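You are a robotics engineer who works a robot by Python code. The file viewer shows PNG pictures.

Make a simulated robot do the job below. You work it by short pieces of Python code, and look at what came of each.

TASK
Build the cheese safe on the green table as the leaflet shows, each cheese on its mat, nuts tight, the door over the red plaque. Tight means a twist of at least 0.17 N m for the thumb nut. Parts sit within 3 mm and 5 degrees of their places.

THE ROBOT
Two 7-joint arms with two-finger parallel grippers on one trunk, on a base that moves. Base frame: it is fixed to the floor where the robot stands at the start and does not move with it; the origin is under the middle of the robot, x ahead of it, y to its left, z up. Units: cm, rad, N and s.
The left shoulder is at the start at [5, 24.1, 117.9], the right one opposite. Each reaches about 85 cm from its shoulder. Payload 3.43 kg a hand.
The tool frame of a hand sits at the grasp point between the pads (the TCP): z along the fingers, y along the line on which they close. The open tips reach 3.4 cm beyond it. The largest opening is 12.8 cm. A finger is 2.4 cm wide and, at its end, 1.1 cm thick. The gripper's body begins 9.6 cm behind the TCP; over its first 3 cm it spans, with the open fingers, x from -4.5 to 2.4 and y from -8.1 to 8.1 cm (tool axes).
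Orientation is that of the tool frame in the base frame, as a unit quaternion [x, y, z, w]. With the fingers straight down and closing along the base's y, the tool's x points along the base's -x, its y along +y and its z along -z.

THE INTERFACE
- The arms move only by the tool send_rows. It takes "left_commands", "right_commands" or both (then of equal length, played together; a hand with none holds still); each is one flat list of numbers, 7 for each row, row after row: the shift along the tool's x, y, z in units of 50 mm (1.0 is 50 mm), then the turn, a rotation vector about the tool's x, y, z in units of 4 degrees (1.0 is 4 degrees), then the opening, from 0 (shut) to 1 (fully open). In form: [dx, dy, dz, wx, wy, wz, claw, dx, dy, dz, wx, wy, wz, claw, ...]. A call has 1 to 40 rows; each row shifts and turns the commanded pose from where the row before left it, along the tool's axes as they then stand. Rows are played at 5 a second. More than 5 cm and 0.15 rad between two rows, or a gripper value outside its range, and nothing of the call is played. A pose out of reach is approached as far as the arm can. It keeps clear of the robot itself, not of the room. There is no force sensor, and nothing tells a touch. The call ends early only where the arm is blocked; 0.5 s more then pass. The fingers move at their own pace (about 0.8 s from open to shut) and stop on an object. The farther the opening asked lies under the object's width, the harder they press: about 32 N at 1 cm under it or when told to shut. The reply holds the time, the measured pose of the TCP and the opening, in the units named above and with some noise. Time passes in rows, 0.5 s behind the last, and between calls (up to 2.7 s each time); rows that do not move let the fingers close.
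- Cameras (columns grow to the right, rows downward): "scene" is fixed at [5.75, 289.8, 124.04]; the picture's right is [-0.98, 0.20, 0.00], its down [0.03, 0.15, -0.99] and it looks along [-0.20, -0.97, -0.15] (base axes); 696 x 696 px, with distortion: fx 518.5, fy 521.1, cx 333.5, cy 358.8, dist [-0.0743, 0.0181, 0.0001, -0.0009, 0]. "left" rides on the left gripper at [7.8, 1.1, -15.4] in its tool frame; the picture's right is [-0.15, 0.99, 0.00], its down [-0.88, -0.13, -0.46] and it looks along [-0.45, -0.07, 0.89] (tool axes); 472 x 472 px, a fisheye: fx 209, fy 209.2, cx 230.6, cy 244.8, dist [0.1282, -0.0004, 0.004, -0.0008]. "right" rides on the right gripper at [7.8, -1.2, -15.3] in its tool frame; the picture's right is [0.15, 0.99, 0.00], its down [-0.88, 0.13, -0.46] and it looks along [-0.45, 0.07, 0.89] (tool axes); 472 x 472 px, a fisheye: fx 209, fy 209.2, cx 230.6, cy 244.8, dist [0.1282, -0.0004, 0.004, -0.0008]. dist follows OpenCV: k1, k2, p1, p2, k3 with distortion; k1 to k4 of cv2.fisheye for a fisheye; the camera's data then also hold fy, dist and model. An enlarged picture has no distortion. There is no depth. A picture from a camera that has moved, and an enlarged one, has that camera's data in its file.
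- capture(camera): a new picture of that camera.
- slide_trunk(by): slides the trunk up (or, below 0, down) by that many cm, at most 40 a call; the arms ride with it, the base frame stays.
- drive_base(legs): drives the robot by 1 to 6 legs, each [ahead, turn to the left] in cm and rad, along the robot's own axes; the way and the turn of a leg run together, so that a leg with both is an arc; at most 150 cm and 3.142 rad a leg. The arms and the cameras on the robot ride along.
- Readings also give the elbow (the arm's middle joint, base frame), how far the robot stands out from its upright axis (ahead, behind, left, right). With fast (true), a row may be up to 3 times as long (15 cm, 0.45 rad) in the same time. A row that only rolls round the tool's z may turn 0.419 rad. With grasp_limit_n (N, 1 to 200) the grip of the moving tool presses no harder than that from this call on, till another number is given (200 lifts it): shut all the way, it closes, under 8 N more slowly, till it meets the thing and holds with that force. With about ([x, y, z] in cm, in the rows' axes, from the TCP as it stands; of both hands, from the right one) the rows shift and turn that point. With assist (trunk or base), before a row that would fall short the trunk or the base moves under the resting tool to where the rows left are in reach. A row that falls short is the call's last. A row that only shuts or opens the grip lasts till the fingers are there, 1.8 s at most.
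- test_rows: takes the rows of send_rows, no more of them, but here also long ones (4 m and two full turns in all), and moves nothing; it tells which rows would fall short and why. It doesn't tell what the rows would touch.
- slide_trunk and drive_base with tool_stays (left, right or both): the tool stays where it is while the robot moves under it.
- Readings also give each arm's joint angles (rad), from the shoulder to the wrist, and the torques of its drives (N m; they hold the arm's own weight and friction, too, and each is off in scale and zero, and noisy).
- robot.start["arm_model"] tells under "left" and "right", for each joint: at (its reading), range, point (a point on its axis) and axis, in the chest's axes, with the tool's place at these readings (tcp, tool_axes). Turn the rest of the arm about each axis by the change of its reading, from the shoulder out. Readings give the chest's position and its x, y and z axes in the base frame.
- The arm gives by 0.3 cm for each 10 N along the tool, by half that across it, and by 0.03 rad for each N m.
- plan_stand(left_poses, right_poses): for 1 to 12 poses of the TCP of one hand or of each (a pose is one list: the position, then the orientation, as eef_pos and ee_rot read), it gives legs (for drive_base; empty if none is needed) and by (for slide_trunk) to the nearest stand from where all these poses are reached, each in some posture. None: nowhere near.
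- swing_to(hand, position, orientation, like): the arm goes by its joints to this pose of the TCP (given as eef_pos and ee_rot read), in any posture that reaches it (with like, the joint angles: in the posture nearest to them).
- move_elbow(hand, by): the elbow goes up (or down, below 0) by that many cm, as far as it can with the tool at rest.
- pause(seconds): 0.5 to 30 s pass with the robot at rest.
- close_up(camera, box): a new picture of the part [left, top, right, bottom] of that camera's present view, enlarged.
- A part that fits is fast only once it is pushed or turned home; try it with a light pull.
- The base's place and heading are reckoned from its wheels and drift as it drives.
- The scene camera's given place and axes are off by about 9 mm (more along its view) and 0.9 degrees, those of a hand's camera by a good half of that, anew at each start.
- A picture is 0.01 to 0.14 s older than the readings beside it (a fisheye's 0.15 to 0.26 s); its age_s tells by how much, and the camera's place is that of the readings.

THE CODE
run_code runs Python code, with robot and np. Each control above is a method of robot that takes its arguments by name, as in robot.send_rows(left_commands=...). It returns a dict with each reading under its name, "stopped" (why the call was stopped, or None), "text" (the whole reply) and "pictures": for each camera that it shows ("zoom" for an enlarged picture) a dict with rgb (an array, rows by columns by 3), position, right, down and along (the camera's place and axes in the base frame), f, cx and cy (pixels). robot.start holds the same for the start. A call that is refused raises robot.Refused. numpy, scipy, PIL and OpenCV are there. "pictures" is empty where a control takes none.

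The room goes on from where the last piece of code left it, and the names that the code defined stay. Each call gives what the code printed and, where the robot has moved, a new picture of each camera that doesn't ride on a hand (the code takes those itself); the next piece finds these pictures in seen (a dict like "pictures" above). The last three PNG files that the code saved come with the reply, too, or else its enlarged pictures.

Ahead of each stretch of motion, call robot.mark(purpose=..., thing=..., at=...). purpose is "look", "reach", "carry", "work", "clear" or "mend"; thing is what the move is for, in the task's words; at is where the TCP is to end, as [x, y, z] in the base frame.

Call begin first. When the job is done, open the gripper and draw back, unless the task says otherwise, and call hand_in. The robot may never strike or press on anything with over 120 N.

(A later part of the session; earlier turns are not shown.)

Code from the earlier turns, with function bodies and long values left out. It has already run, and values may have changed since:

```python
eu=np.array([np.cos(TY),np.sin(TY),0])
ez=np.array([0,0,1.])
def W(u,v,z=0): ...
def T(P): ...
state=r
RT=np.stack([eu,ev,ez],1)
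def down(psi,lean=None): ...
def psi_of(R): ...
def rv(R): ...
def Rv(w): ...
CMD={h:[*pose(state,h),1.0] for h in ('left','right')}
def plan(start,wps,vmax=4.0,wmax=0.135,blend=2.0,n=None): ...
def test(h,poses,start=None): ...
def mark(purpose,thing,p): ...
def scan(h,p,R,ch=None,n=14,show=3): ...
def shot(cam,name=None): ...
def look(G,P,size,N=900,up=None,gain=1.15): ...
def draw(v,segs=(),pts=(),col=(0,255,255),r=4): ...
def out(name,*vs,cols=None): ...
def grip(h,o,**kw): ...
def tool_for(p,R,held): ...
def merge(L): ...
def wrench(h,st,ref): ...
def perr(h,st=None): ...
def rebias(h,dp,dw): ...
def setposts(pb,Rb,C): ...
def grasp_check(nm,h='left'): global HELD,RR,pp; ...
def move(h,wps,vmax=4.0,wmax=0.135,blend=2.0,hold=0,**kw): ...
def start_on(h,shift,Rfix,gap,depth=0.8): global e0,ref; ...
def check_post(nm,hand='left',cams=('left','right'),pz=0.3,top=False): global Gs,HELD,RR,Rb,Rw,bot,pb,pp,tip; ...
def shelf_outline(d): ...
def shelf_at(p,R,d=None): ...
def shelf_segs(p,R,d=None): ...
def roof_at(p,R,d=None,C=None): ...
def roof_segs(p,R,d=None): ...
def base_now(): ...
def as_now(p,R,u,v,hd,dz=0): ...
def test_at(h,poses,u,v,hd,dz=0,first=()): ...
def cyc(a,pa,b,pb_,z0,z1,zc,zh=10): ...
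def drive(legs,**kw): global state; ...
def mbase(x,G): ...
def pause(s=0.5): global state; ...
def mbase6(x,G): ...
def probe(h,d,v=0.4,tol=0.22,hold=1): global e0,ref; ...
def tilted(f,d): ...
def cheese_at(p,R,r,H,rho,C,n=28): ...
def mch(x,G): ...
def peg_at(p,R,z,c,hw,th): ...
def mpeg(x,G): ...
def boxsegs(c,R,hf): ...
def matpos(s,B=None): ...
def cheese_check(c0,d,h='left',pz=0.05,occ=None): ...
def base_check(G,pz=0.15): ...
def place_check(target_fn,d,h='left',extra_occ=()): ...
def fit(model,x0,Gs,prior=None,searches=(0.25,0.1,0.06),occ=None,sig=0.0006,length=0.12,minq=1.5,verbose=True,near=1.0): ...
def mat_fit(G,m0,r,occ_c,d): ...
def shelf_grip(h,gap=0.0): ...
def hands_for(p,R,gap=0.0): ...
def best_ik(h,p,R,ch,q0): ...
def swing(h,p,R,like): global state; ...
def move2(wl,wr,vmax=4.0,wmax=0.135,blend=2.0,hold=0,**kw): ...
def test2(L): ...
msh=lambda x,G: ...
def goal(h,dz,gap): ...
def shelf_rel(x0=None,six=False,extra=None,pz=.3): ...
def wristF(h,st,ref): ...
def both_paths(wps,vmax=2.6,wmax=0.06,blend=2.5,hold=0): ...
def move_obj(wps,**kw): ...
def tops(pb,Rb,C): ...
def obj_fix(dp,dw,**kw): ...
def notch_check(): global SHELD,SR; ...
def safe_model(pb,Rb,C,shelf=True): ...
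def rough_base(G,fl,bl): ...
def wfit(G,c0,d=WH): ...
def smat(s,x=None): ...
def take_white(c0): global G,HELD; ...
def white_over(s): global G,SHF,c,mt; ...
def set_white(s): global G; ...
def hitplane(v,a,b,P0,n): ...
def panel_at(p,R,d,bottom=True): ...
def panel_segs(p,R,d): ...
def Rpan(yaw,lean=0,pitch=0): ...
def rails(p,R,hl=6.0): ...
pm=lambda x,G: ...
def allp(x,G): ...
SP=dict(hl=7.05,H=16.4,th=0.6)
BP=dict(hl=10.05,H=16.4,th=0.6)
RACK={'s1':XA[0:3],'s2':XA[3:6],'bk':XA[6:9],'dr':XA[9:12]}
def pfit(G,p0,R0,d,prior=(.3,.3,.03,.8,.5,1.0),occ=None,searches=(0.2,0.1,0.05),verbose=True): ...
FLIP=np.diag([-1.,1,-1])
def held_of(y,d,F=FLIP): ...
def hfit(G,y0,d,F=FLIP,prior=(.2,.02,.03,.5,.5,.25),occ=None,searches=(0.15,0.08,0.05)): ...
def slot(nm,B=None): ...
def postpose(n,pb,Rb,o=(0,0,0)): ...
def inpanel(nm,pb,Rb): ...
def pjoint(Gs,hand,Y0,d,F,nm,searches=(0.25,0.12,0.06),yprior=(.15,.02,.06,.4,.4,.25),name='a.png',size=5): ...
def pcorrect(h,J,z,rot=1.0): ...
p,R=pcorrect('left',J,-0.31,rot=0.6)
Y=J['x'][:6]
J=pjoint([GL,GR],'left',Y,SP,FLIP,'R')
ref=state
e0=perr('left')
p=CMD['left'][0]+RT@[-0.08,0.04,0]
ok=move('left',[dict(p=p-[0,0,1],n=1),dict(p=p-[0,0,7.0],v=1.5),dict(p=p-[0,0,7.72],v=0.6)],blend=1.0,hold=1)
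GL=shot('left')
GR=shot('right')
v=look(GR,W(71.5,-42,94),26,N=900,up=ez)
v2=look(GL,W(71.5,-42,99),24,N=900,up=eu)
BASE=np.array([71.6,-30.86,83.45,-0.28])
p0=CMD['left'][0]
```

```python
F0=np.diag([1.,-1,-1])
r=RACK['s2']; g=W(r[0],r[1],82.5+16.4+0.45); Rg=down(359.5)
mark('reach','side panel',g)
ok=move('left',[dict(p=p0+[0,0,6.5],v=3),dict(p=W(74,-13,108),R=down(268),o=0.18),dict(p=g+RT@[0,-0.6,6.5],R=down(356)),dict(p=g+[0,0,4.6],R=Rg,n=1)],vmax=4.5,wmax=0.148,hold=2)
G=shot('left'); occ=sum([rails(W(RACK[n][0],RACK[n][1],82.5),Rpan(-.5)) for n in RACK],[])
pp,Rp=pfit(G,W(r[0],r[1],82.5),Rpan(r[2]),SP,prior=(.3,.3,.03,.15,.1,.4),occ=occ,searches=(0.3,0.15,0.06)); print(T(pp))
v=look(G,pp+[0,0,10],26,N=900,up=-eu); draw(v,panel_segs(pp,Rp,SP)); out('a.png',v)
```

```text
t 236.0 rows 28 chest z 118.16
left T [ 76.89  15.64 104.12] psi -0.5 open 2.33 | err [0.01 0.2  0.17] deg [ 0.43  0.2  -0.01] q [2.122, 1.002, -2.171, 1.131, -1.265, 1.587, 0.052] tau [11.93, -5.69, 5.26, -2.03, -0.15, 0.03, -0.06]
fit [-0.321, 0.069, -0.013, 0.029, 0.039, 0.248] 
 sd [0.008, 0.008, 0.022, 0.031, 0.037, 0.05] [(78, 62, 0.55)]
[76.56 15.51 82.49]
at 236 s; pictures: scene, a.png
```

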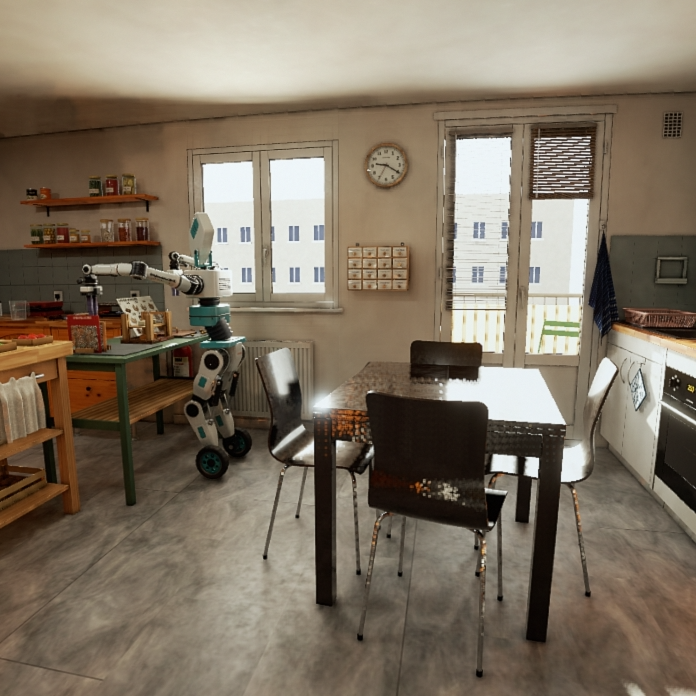

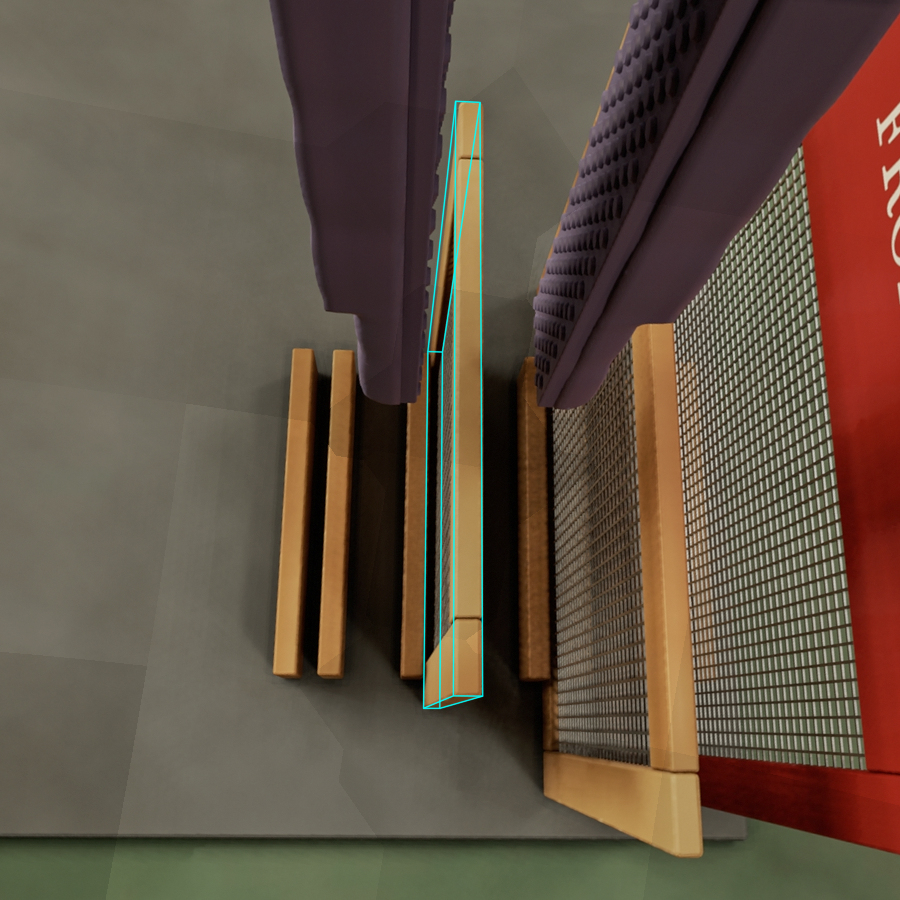

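```python
tp_,tR=G['tool']; dp=(pp+[0,0,16.4+0.5])-tp_; print(T(dp))
ok=move('left',[dict(p=CMD['left'][0]+dp,v=2.2)],blend=1.0,quiet=True); grip('left',0.0)
G=shot('left'); tp_,tR=G['tool']; top=tR.T@(pp+[0,0,16.4]-tp_); print(top)
Y=hfit(G,[top[0],0,top[2],0,0,0],SP,F0,occ=occ); HELD=held_of(Y,SP,F0)
pp,Rp=tp_+tR@HELD[0],tR@HELD[1]; print(T(pp),np.degrees(rv(RT.T@Rp)),HELD[0])
v=look(G,pp+[0,0,10],22,N=800,up=-eu); draw(v,panel_segs(pp,Rp,SP)); out('a.png',v)
ps,Rs=slot('L'); tg,Rt=tool_for(ps+[0,0,16.55+0.6],Rs,HELD); print(T(tg),psi_of(Rt))
p0=CMD['left'][0]
wp=[dict(p=p0+[0,0,4.5],v=2.5),dict(p=W(73.3,-2,115)),dict(p=W(71.7,-14,120.0),R=Rt),dict(p=tg+[0,0,1.6],v=3),dict(p=tg,v=1.5)]
t=test('left',[(w['p'],w.get('R',Rt)) for w in wp]+[(tg-[0,0,17],Rt)])
```

```text
[-0.31 -0.   -4.79]
t 238.0 rows 1 chest z 118.3
left T [76.57 15.48 99.33] psi -0.6 open 0.46 | err [-0.01  0.05  0.17] deg [ 0.31  0.18 -0.13] q [2.002, 1.054, -2.11, 1.194, -1.323, 1.506, 0.084] tau [12.14, -4.01, 5.36, -2.27, -0.21, 0.04, -0.08]
[-0.03 -0.04  0.39]
fit [-0.014, -0.031, 0.376, -0.419, 0.164, 0.058] 
 sd [0.005, 0.008, 0.029, 0.03, 0.036, 0.086] [(58, 52, 0.48)]
[76.59 15.47 82.5 ] [-0.07 -0.06 -0.63] [ 0.03  0.09 16.78]
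[ 71.67 -19.59 117.38] -0.22103865690106003
every row is in reach
at 238 s; pictures: scene, a.png
```

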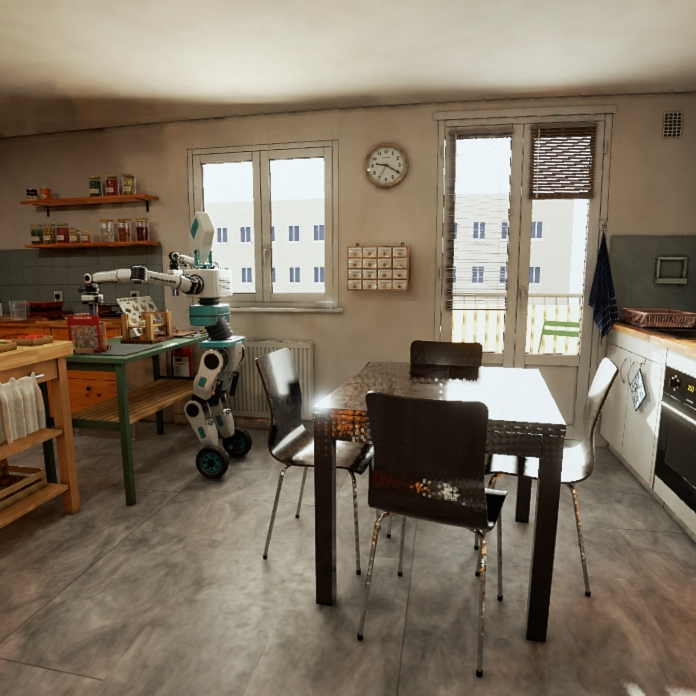

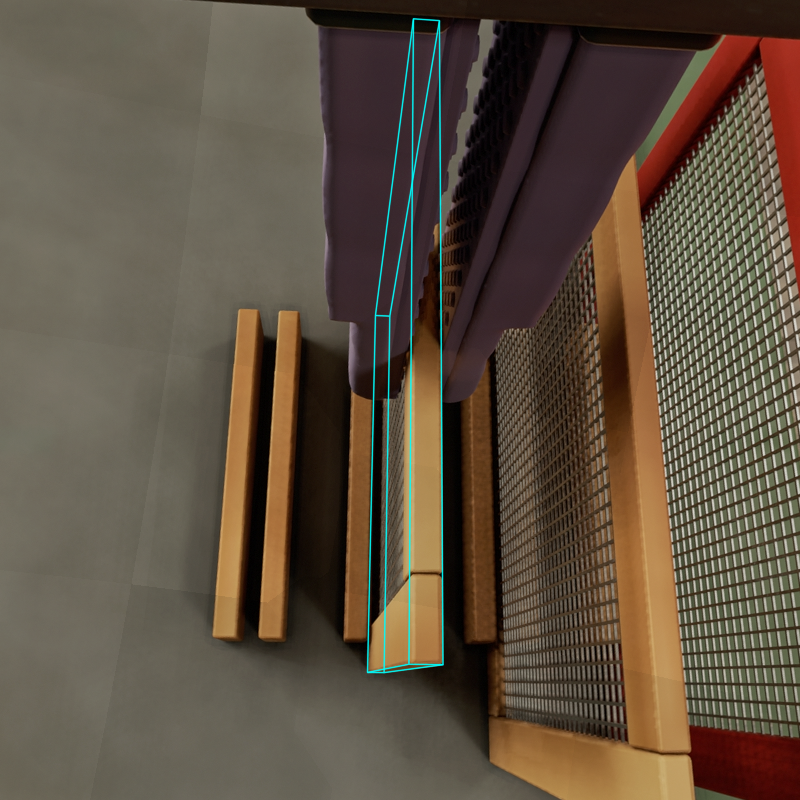

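```python
for w in wp[2:]: w['p']=w['p']-0.3*eu
mark('carry','side panel',tool_for(ps,Rs,HELD)[0])
ok=move('left',wp,vmax=4.2,hold=2)
GL=shot('left'); GR=shot('right'); BASE[0]-=0.25
J=pjoint([GL,GR],'left',Y*[1,1,1,0.3,1,1],SP,F0,'L',searches=(0.35,0.2,0.1,0.06))
```

```text
t 241.5 rows 17 chest z 118.05
left T [ 71.31 -19.46 117.4 ] psi -0.0 open 0.46 | err [-0.06  0.14  0.02] deg [ 0.17 -0.16  0.18] q [2.292, 0.492, -1.89, 1.471, -0.962, 1.696, 0.927] tau [12.57, 0.03, 4.83, -3.5, -0.15, 0.04, -0.03]
Y [-0.02 -0.01  0.38 -0.03  0.17  0.02] base [ 71.42 -30.84  83.4   -0.29  -0.07   0.04] 
posts [[0.08, -0.02, 0.2], [0.02, -0.07, -0.58], [0.01, -0.06, -0.37], [0.06, -0.01, 0.64]] cam [-0.01 -0.05  0.06  0.05 -0.06  0.1 ] [278, 399]
FL corner - groove bottom [-0.07  0.15  0.66]
BL corner - groove bottom [-0.19  0.25  0.71]
gap 0.129 middle off [-0.13  0.2   0.68] turn needed [-0.6   0.16 -0.39]
at 242 s; pictures: scene, a.png
```

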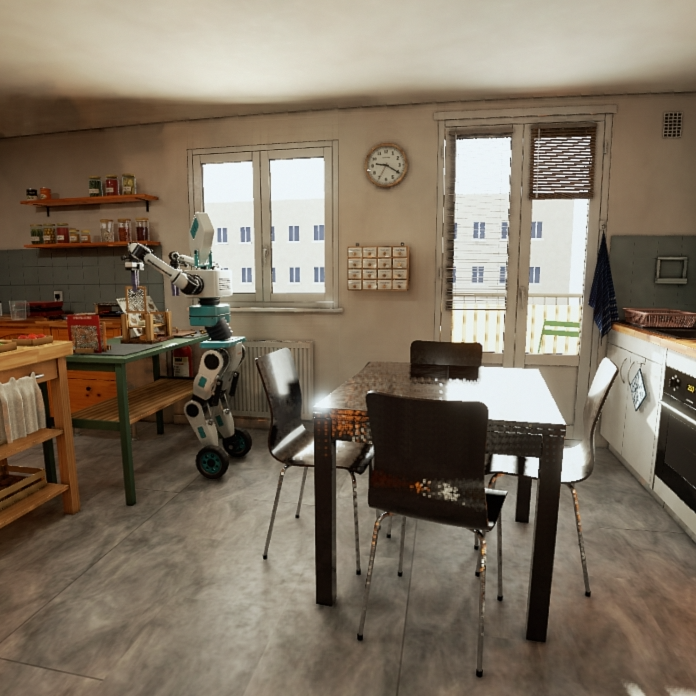

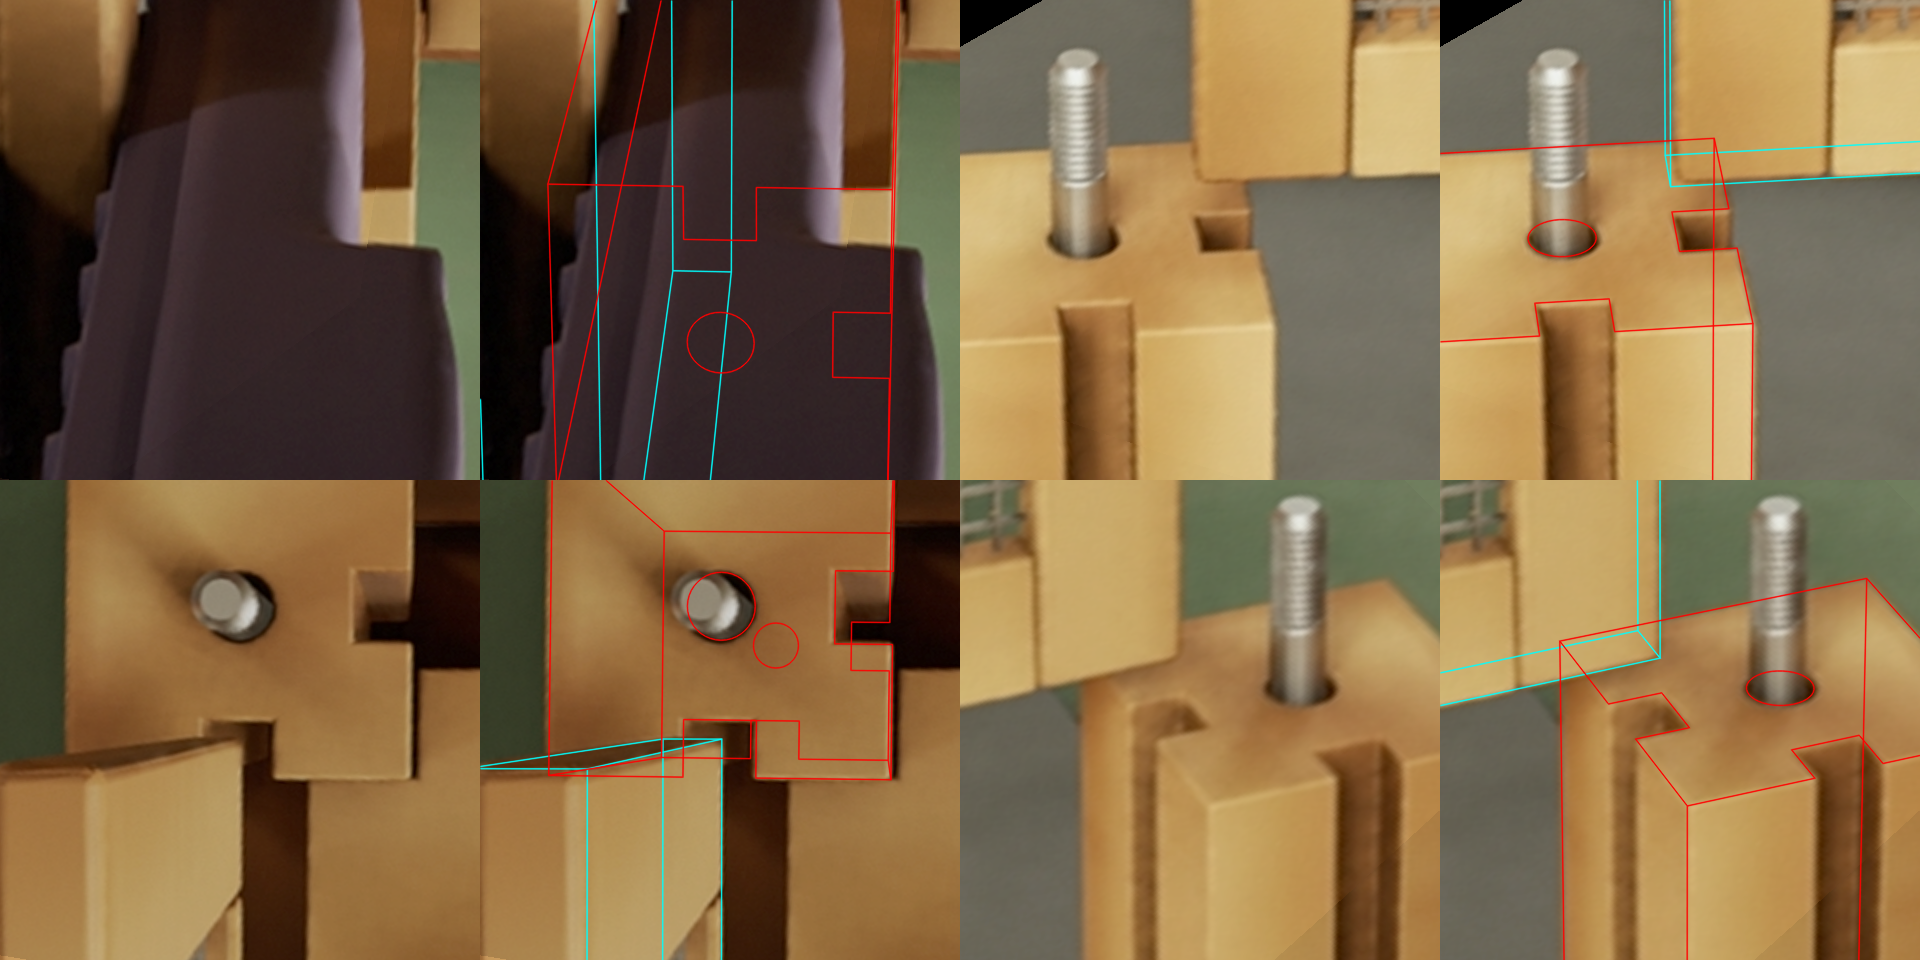

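```python
def pnext(J,hand,d,F,nm,**kw):
    global GL,GR,Y,BASE
    GL=shot('left'); GR=shot('right'); Y=J['x'][:6]; BASE=np.r_[J['x'][6:8],83.45,J['x'][9]]
    return pjoint([GL,GR],hand,Y,d,F,nm,**kw)
p,R=pcorrect('left',J,0.2)
ok=move('left',[dict(p=p,R=R,n=2)],blend=0.01,hold=2)
J=pnext(J,'left',SP,F0,'L')
```

```text
turn [-0.66  0.2  -0.39]
t 242.6 rows 5 chest z 118.05
left T [ 71.45 -19.52 116.99] psi -0.6 open 0.46 | err [-0.11  0.08  0.09] deg [ 0.26  0.11 -0.01] q [2.279, 0.497, -1.89, 1.468, -0.963, 1.689, 0.915] tau [12.68, 0.02, 5.08, -3.55, -0.09, 0.04, -0.01]
Y [-0.02 -0.01  0.37 -0.01  0.17 -0.01] base [ 71.4  -30.88  83.44  -0.35  -0.06  -0.02] 
posts [[0.07, -0.03, 0.22], [0.03, -0.06, -0.62], [0.01, -0.04, -0.33], [0.06, -0.0, 0.64]] cam [ 0.13 -0.08  0.01  0.08  0.    0.18] [261, 395]
FL corner - groove bottom [0.   0.04 0.25]
BL corner - groove bottom [-0.13  0.02  0.19]
gap 0.13 middle off [-0.06  0.03  0.22] turn needed [-0.03 -0.24  0.08]
at 243 s; pictures: scene, a.png
```

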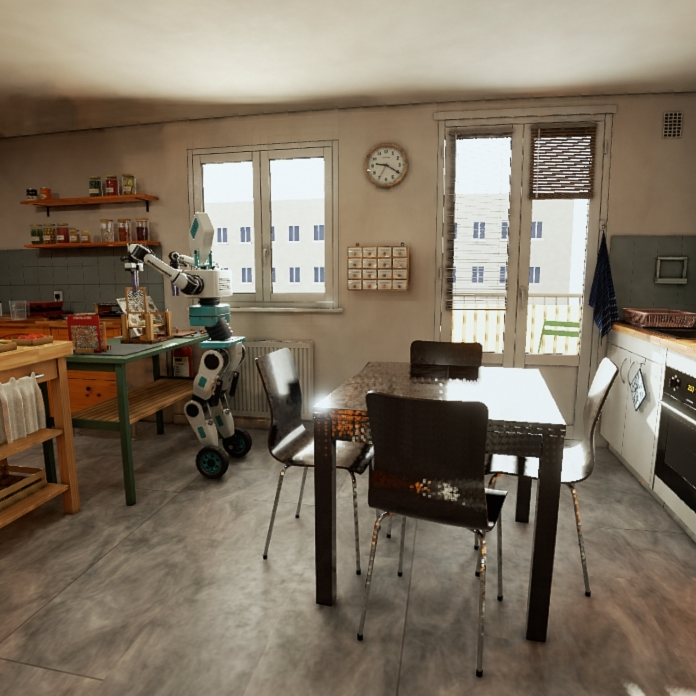

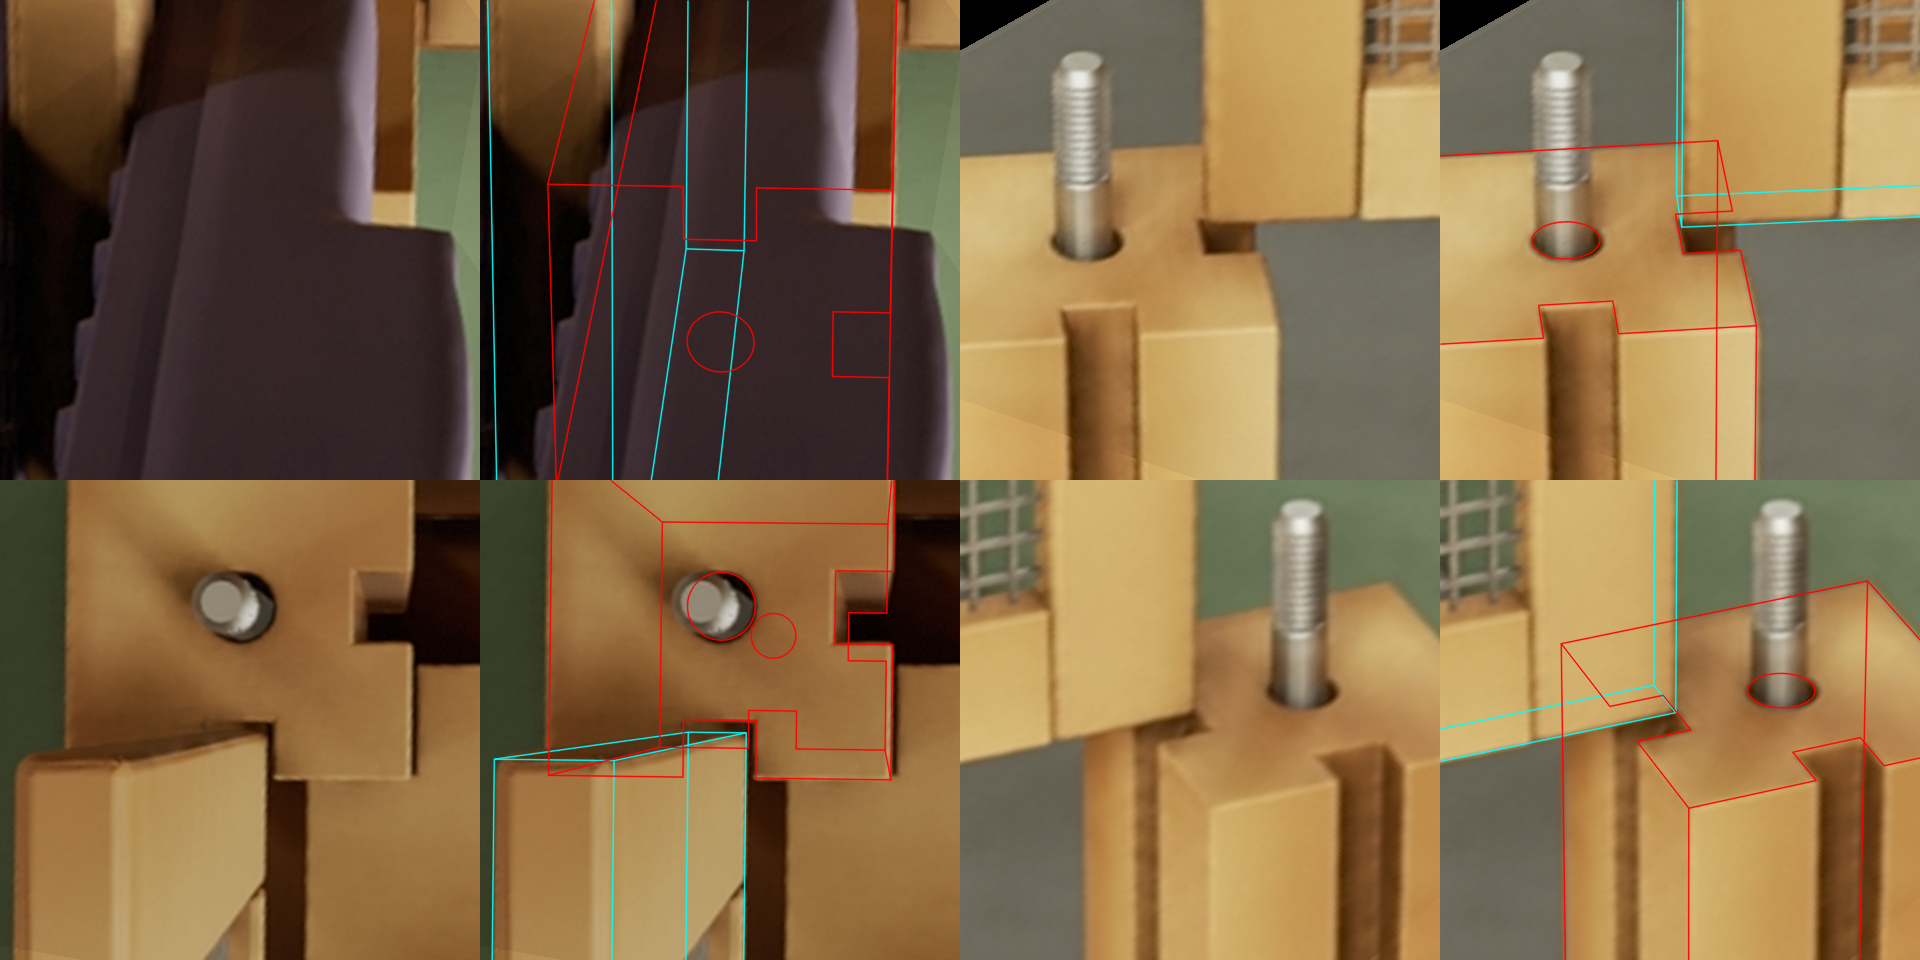

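```python
ref=state; e0=perr('left')
p=CMD['left'][0]+RT@[0.045,-0.02,-0.05]
ok=move('left',[dict(p=p,n=1),dict(p=p-[0,0,0.7],n=2)],blend=0.01,hold=1)
print('lag',perr('left')-e0,'wrench',wrench('left',state,ref))
J=pnext(J,'left',SP,F0,'L')
```

```text
t 244.1 rows 5 chest z 118.05
left T [ 71.5  -19.58 116.29] psi -0.5 open 0.46 | err [-0.1   0.03  0.14] deg [0.27 0.11 0.1 ] q [2.269, 0.503, -1.894, 1.484, -0.972, 1.674, 0.92] tau [13.33, -1.03, 5.05, -3.44, -0.1, 0.1, -0.03]
lag [ 0.01 -0.05  0.05] wrench (array([-0.65,  2.23, -1.45]), array([-0.8 , -0.13, -0.07]))
Y [-0.02 -0.01  0.35 -0.02  0.21 -0.03] base [ 71.43 -30.93  83.52  -0.31  -0.06  -0.03] 
posts [[0.07, -0.02, 0.24], [0.03, -0.06, -0.66], [0.0, -0.05, -0.34], [0.07, -0.0, 0.67]] cam [ 0.09 -0.01 -0.07  0.08  0.01  0.12] [260, 396]
FL corner - groove bottom [ 0.08  0.03 -0.57]
BL corner - groove bottom [-0.04  0.05 -0.61]
gap 0.121 middle off [ 0.02  0.04 -0.59] turn needed [-0.   -0.12 -0.05]
at 244 s; pictures: scene, a.png
```

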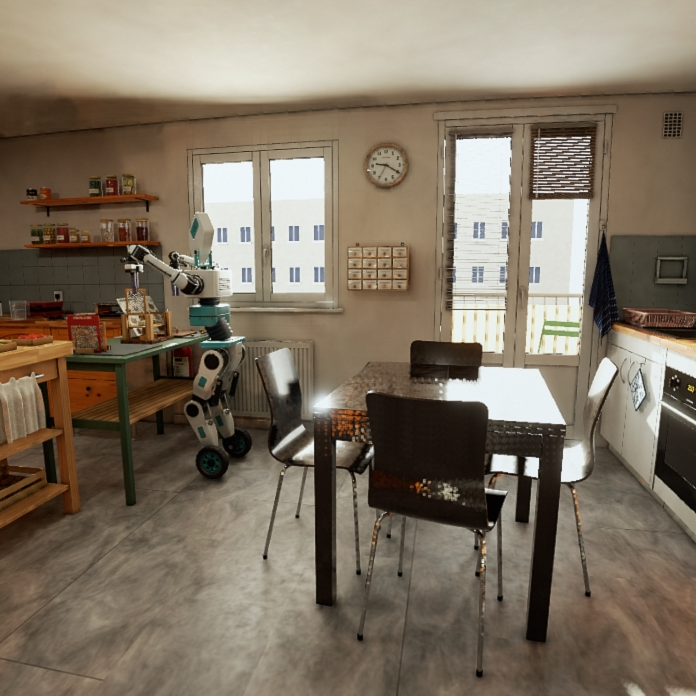

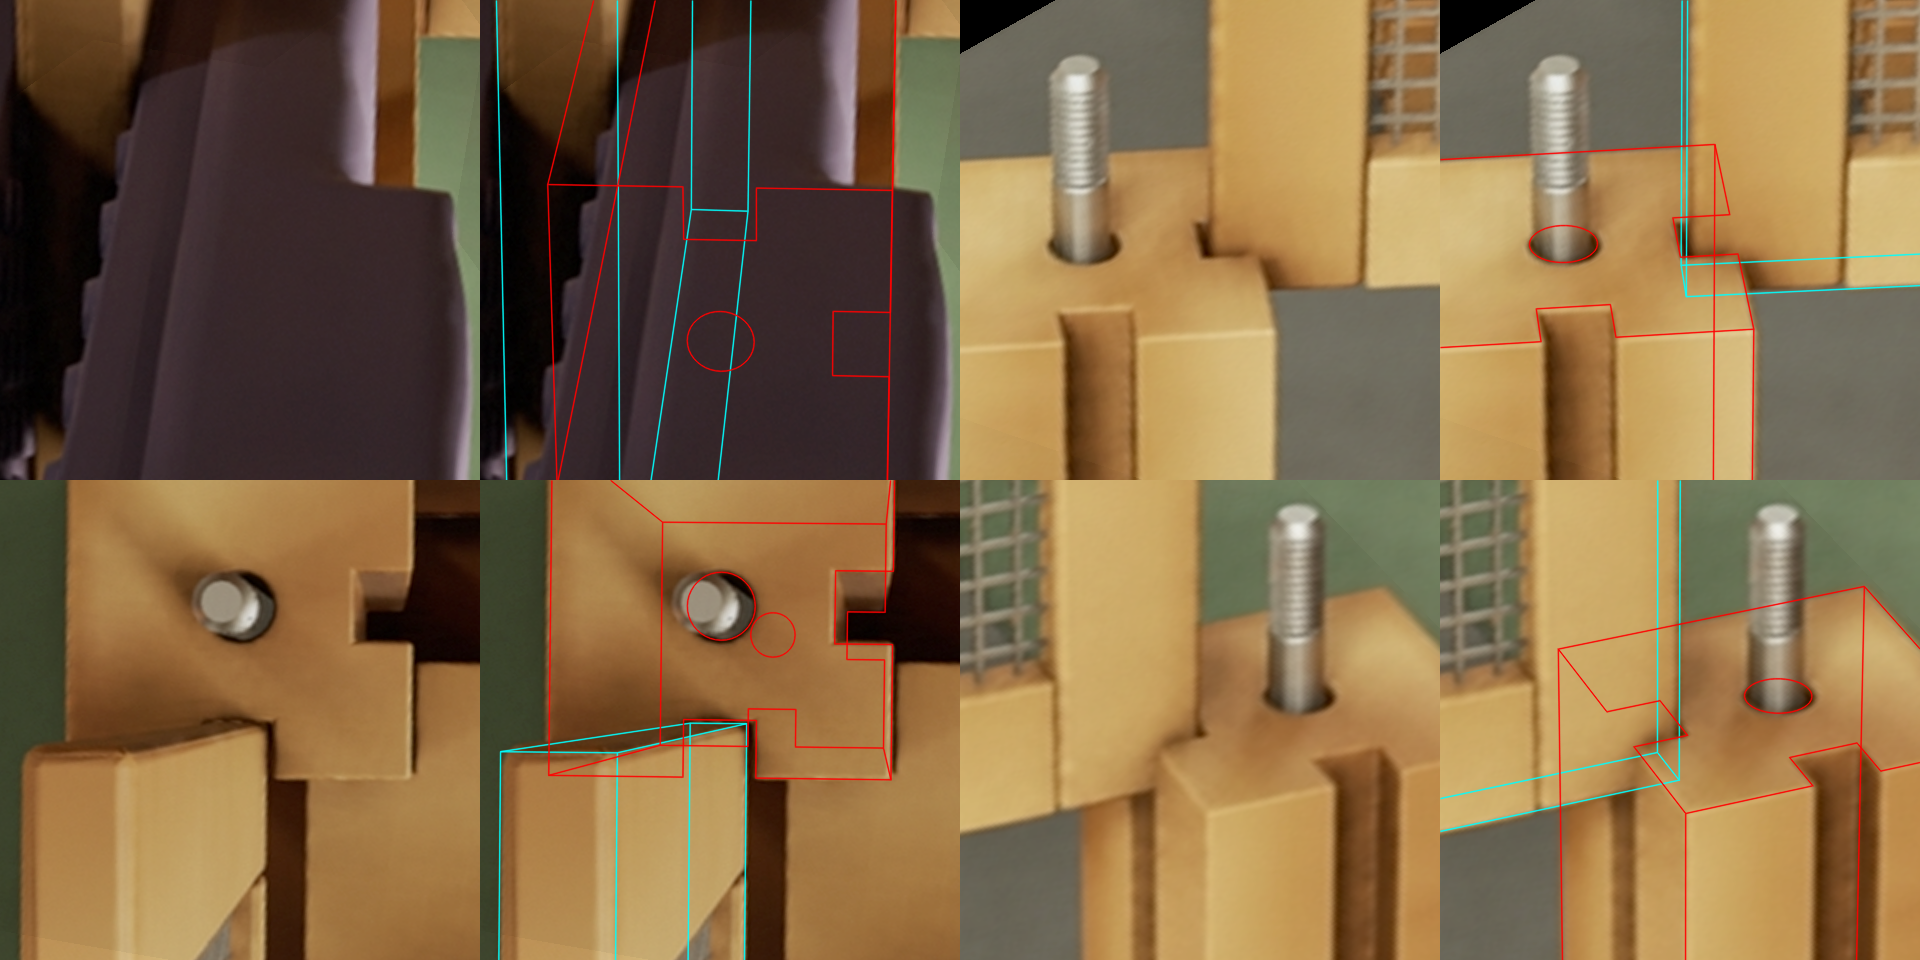

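```python
def slide_in(h,J,thing,depth=16.55,first=7.8,o=0.15,dxy=(0,0)):
    ref=state; e0=perr(h); D=depth+(J['pp']-J['gm'])[2]; p=CMD[h][0]+RT@[dxy[0],dxy[1],0]
    ok=move(h,[dict(p=p-[0,0,0.8],n=1),dict(p=p-[0,0,first],v=1.4)],blend=0.6,quiet=True)
    lag=perr(h)-e0; F=wrench(h,state,ref); print('lag',lag,'wrench',F)
    if not ok or lag[2]>0.3 or np.abs(lag[:2]).max()>0.3: return False
    ok=move(h,[dict(p=p-[0,0,D-0.7],v=1.5),dict(p=p-[0,0,D],v=0.6)],blend=0.8,hold=1,quiet=True)
    lag=perr(h)-e0; F=wrench(h,state,ref); print('lag',lag,'wrench',F)
    if not ok or lag[2]>0.35: return False
    mark('clear',thing,CMD[h][0]+[0,0,7]); return grip(h,o)
ok=slide_in('left',J,'side panel',dxy=(-0.04,-0.02)); print(ok)
GL=shot('left'); GR=shot('right')
v=look(GR,W(71.5,-20,96),26,N=900,up=ez); v2=look(GL,W(71.5,-22,99),24,N=900,up=-eu); out('a.png',v,v2)
```

```text
lag [-0.13  0.   -0.09] wrench (array([ 4.33, -3.14,  1.5 ]), array([1.02, 1.01, 0.09]))
lag [-0.04  0.05 -0.02] wrench (array([ 6.83, -3.8 ,  3.31]), array([1.2 , 1.87, 0.01]))
t 248.5 rows 1 chest z 118.18
left T [ 71.36 -19.64 100.21] psi -0.6 open 1.92 | err [-0.2  -0.01  0.02] deg [ 0.33 -0.23 -0.01] q [2.065, 0.555, -2.046, 1.728, -1.176, 1.332, 1.031] tau [12.97, -0.37, 5.55, -2.79, -0.1, 0.12, -0.04]
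True
at 249 s; pictures: scene, a.png
```

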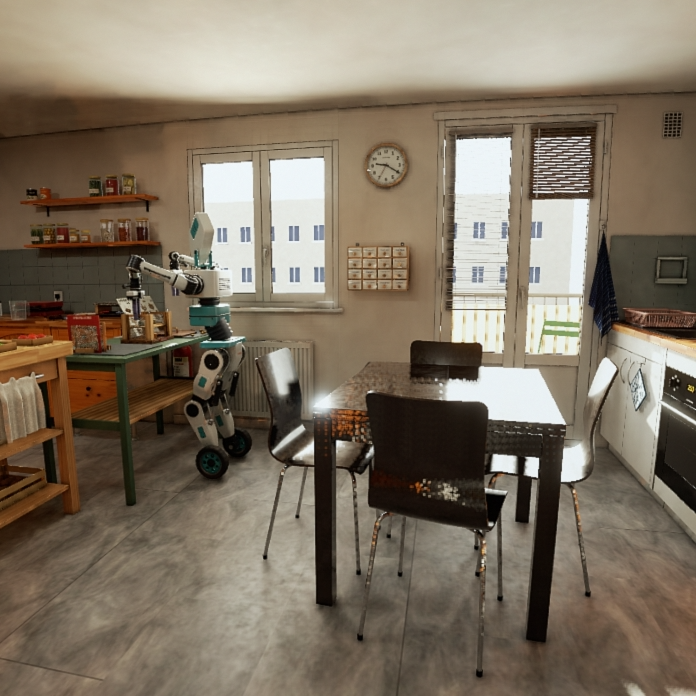

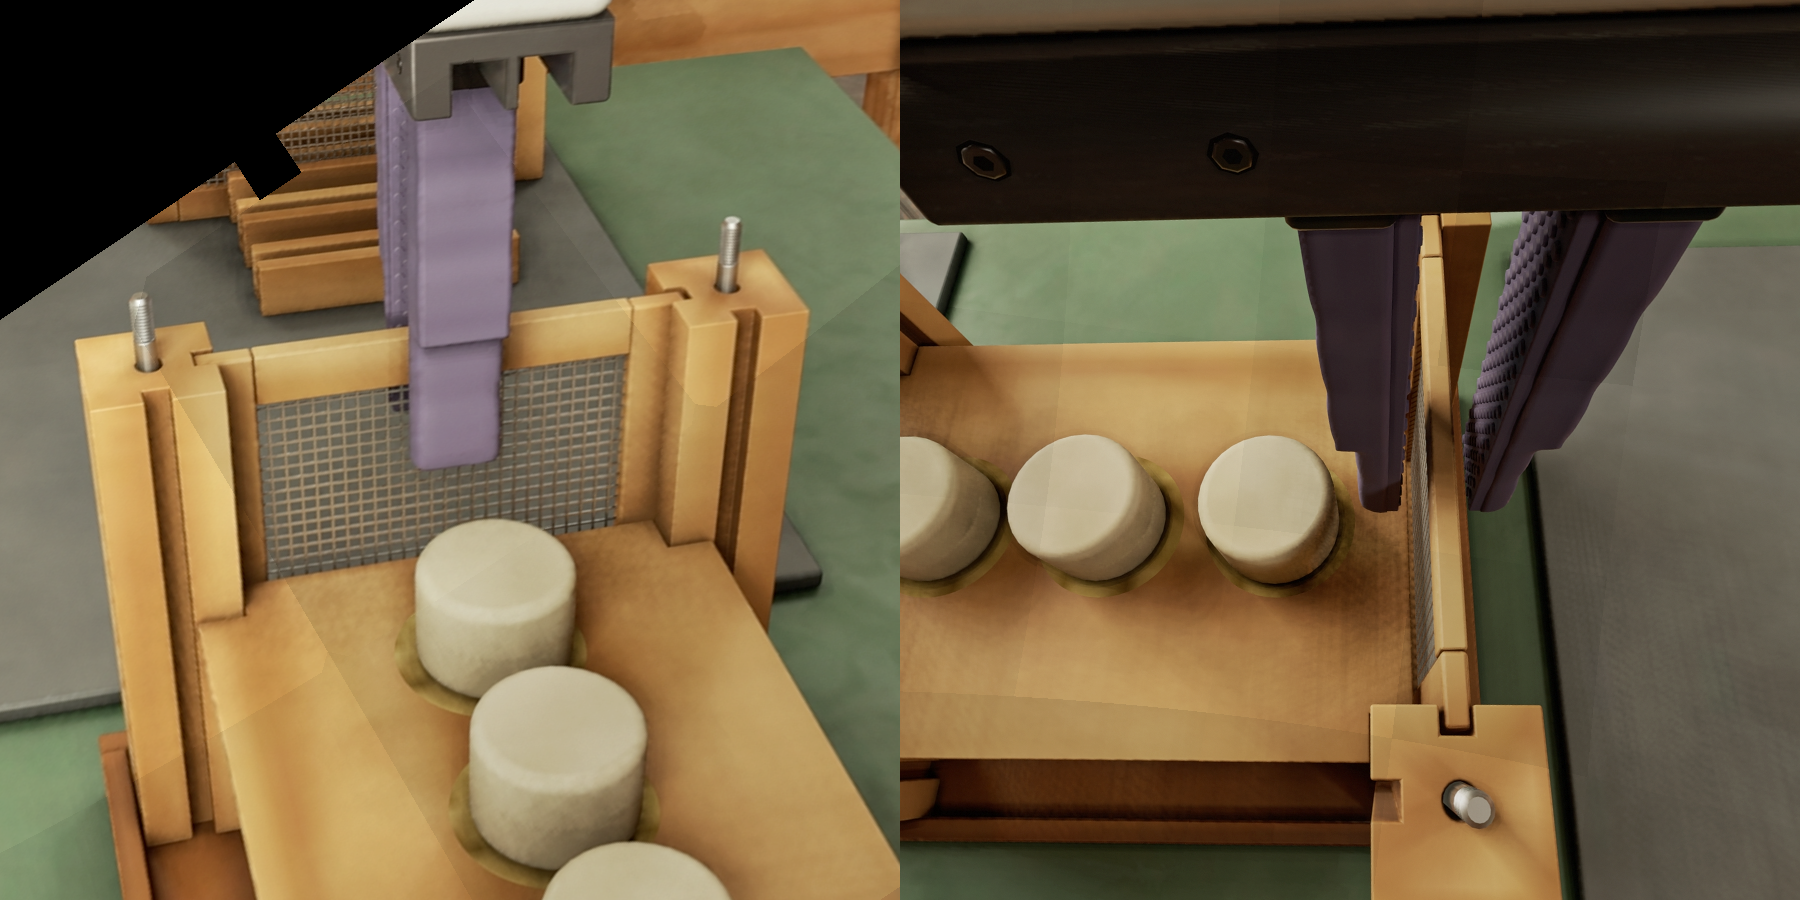

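```python
INS=['R','L']
r=RACK['bk']; r0=W(r[0]-0.3,r[1]+0.05,82.5); g=r0+[0,0,16.4+0.45]; Rg=down(359.5); p0=CMD['left'][0]
wp=[dict(p=p0+[0,0,6],v=3),dict(p=W(74,-5,107.5),R=Rg,o=0.17),dict(p=g+RT@[0,-0.8,6.8]),dict(p=g+[0,0,4.6],n=1)]
t=test('left',[(w['p'],Rg) for w in wp]+[(g,Rg),(g+[0,0,4.5],Rg),(W(76.7,11,111),Rg),(W(78,0,119.8),down(40)),(W(79.7,-22,119.8),down(89.6)),(W(79.7,-30.9,119),down(89.6)),(W(79.7,-30.9,100),down(89.6))])
mark('reach','back panel',g)
ok=move('left',wp,vmax=4.5,hold=2)
G=shot('left'); 
pp,Rp=pfit(G,r0,Rpan(r[2]),BP,prior=(.3,.3,.03,.15,.1,.4),occ=occ,searches=(0.3,0.15,0.06)); print(T(pp))
v=look(G,pp+[0,0,10],34,N=900,up=-eu); draw(v,panel_segs(pp,Rp,BP)); out('a.png',v)
```

```text
every row is in reach
t 251.9 rows 16 chest z 118.11
left T [ 76.6   19.99 104.2 ] psi -0.6 open 2.1 | err [-0.05  0.07  0.25] deg [ 0.02 -0.11 -0.13] q [2.066, 1.019, -2.108, 0.976, -1.304, 1.625, -0.096] tau [12.6, -4.75, 4.81, -1.39, -0.21, -0.07, 0.03]
fit [-0.037, -0.17, 0.002, 0.0, -0.003, 0.246] 
 sd [0.023, 0.012, 0.03, 0.04, 0.085, 0.032] [(47, 37, 0.5)]
[76.62 19.75 82.5 ]
at 252 s; pictures: scene, a.png
```

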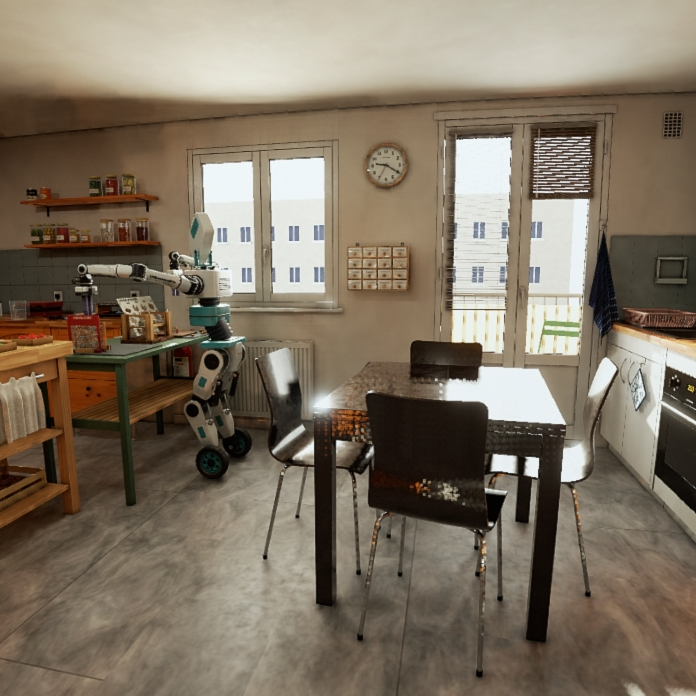

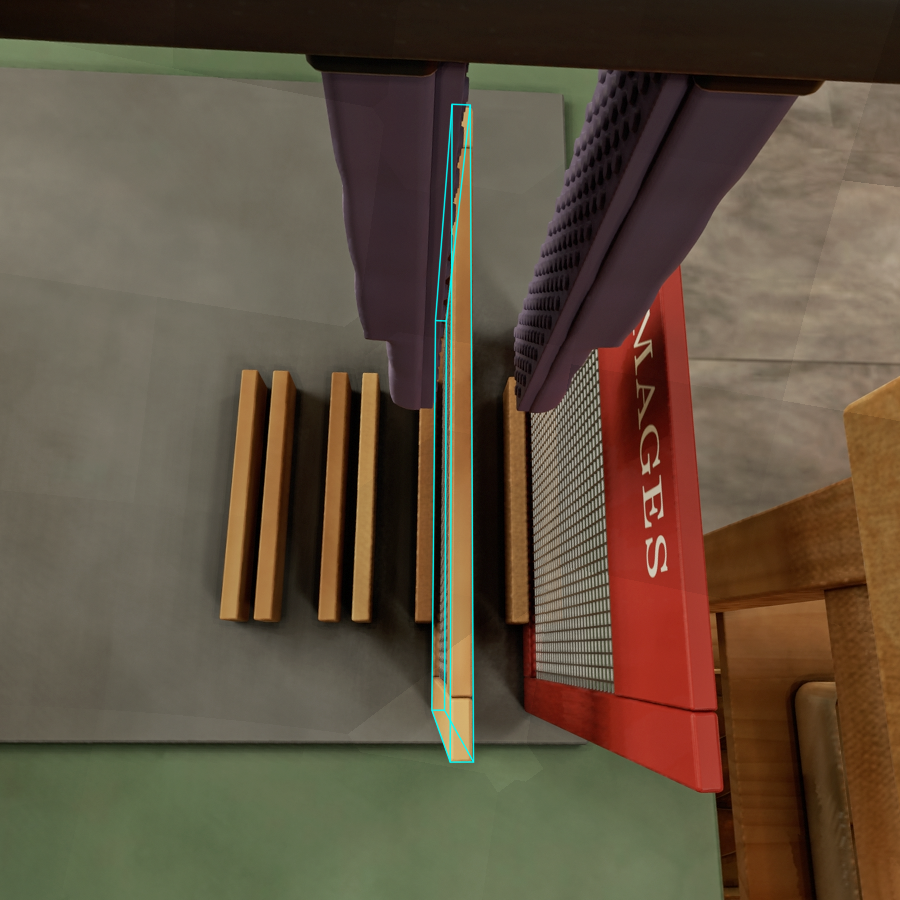

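```python
tp_,tR=G['tool']; dp=(pp+[0,0,16.4+0.5])-tp_; print(T(dp))
ok=move('left',[dict(p=CMD['left'][0]+dp,R=Rv([0,0,np.radians(0.3)])@CMD['left'][1],v=2.2)],blend=1.0,quiet=True); grip('left',0.0)
G=shot('left'); tp_,tR=G['tool']; top=tR.T@(pp+[0,0,16.4]-tp_); print(top)
Y=hfit(G,[top[0],0,top[2],0,0,0],BP,F0,occ=occ); HELD=held_of(Y,BP,F0)
pp,Rp=tp_+tR@HELD[0],tR@HELD[1]; print(T(pp),np.degrees(rv(RT.T@Rp)),HELD[0])
v=look(G,pp+[0,0,10],30,N=800,up=-eu); draw(v,panel_segs(pp,Rp,BP)); out('a.png',v)
```

```text
[-0.02 -0.24 -4.74]
t 253.9 rows 1 chest z 118.09
left T [76.65 19.82 99.45] psi -0.2 open 0.51 | err [0.01 0.13 0.24] deg [ 0.05 -0.22  0.05] q [2.009, 1.047, -2.157, 1.042, -1.286, 1.508, -0.061] tau [12.27, -4.67, 4.77, -1.96, -0.07, 0.07, -0.04]
[0.01 0.05 0.53]
fit [0.07, -0.019, 0.541, -0.068, -0.154, -0.059] 
 sd [0.012, 0.008, 0.029, 0.045, 0.124, 0.062] [(34, 28, 0.15)]
[76.66 19.83 82.49] [ 0.    0.06 -0.04] [ 0.03  0.   16.94]
at 254 s; pictures: scene, a.png
```

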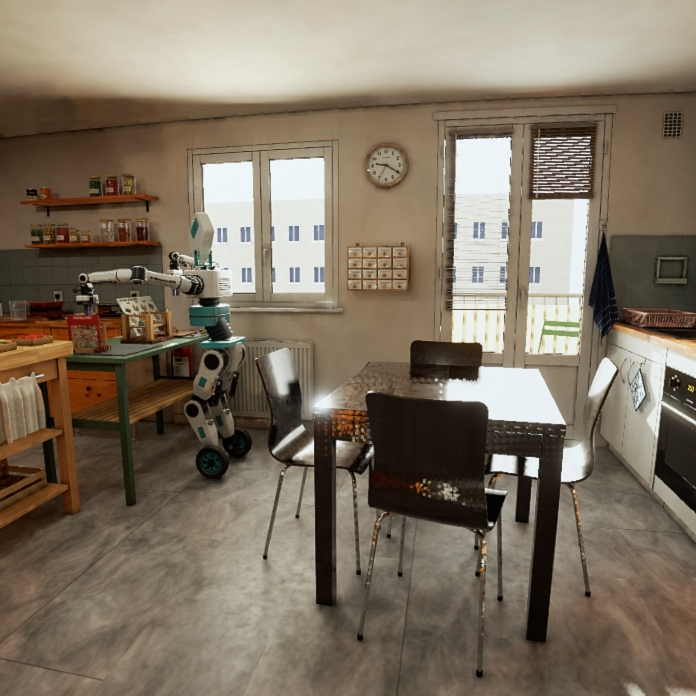

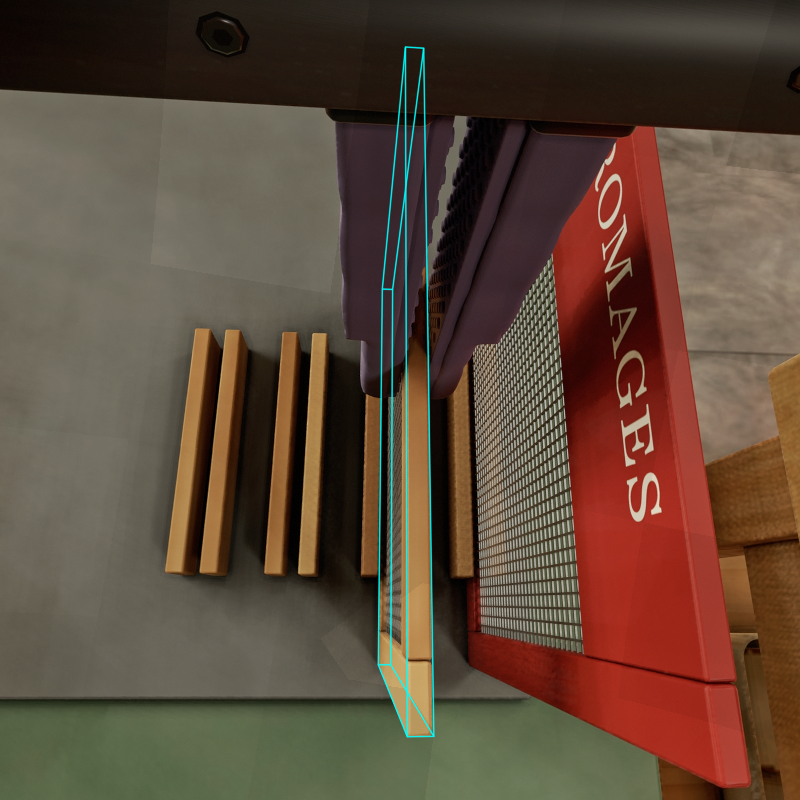

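```python
BASE=np.array([71.55,-31.0,83.45,-0.32])
ps,Rs=slot('B'); Rs=Rs@Rv([0,0,np.pi/2]); tg,Rt=tool_for(ps+[0,0,16.55+0.6],Rs,HELD); print(T(tg),psi_of(Rt))
p0=CMD['left'][0]
wp=[dict(p=p0+[0,0,5],v=2.5),dict(p=W(76.7,11,112),R=down(3)),dict(p=W(78,0,120),R=down(42)),dict(p=W(79.6,-24,120.2),R=Rt),dict(p=tg+[0,0,2.5],v=3),dict(p=tg,v=1.3)]
P=plan(CMD['left'],wp,4.2,0.14,2.0)
for p,R,o in P[8:]:
    b=p+R@HELD[0]; print(T(b),round(psi_of(R)),end=' | ')
t=test('left',[(w['p'],w.get('R',Rt)) for w in wp[1:]])
if 'every' in t['text']:
    mark('carry','back panel',tool_for(ps,Rs,HELD)[0])
    ok=move('left',wp,vmax=4.2,wmax=0.14,hold=2)
    GL=shot('left'); GR=shot('right')
    J=pjoint([GL,GR],'left',Y,BP,F0,'B',searches=(0.35,0.2,0.1,0.06))
```

```text
[ 79.9  -31.12 117.54] 89.62090821209719
[ 77.57   3.84 100.28] 28 | [ 77.84   1.54 101.87] 36 | [ 78.1   -1.42 102.85] 44 | [ 78.36  -5.19 103.1 ] 52 | [ 78.63  -9.2  103.14] 60 | [ 78.89 -13.21 103.17] 68 | [ 79.15 -17.22 103.2 ] 76 | [ 79.4  -21.2  103.23] 84 | [ 79.61 -24.78 103.22] 89 | [ 79.75 -27.89 103.17] 90 | [ 79.84 -30.17 102.82] 90 | [ 79.88 -31.04 101.88] 90 | [ 79.88 -31.05 100.94] 90 | [ 79.88 -31.05 100.6 ] 90 | every row is in reach
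t 258.8 rows 24 chest z 118.13
left T [ 79.89 -31.06 117.63] psi 89.4 open 0.51 | err [-0.    0.06  0.09] deg [ 0.   -0.03 -0.2 ] q [2.164, -0.051, -2.026, 0.703, -0.84, 1.749, 2.258] tau [15.54, 3.37, 2.7, -4.11, -0.1, 0.09, -0.06]
Y [-0.02 -0.01  0.35 -0.02 -0.01  0.08] base [ 71.59 -30.82  83.41  -0.38   0.14  -0.03] 
posts [[0.07, -0.04, 0.24], [0.03, -0.07, -1.0], [0.01, -0.05, -0.24], [0.06, -0.06, 0.81]] cam [ 0.04  0.1   0.15 -0.13  0.18  0.13] [247, 389]
BR corner - groove bottom [-0.12  0.09  0.84]
BL corner - groove bottom [ 0.   -0.07  0.86]
gap 0.151 middle off [-0.06  0.01  0.85] turn needed [-0.21 -0.07  0.35]
at 259 s; pictures: scene, a.png
```

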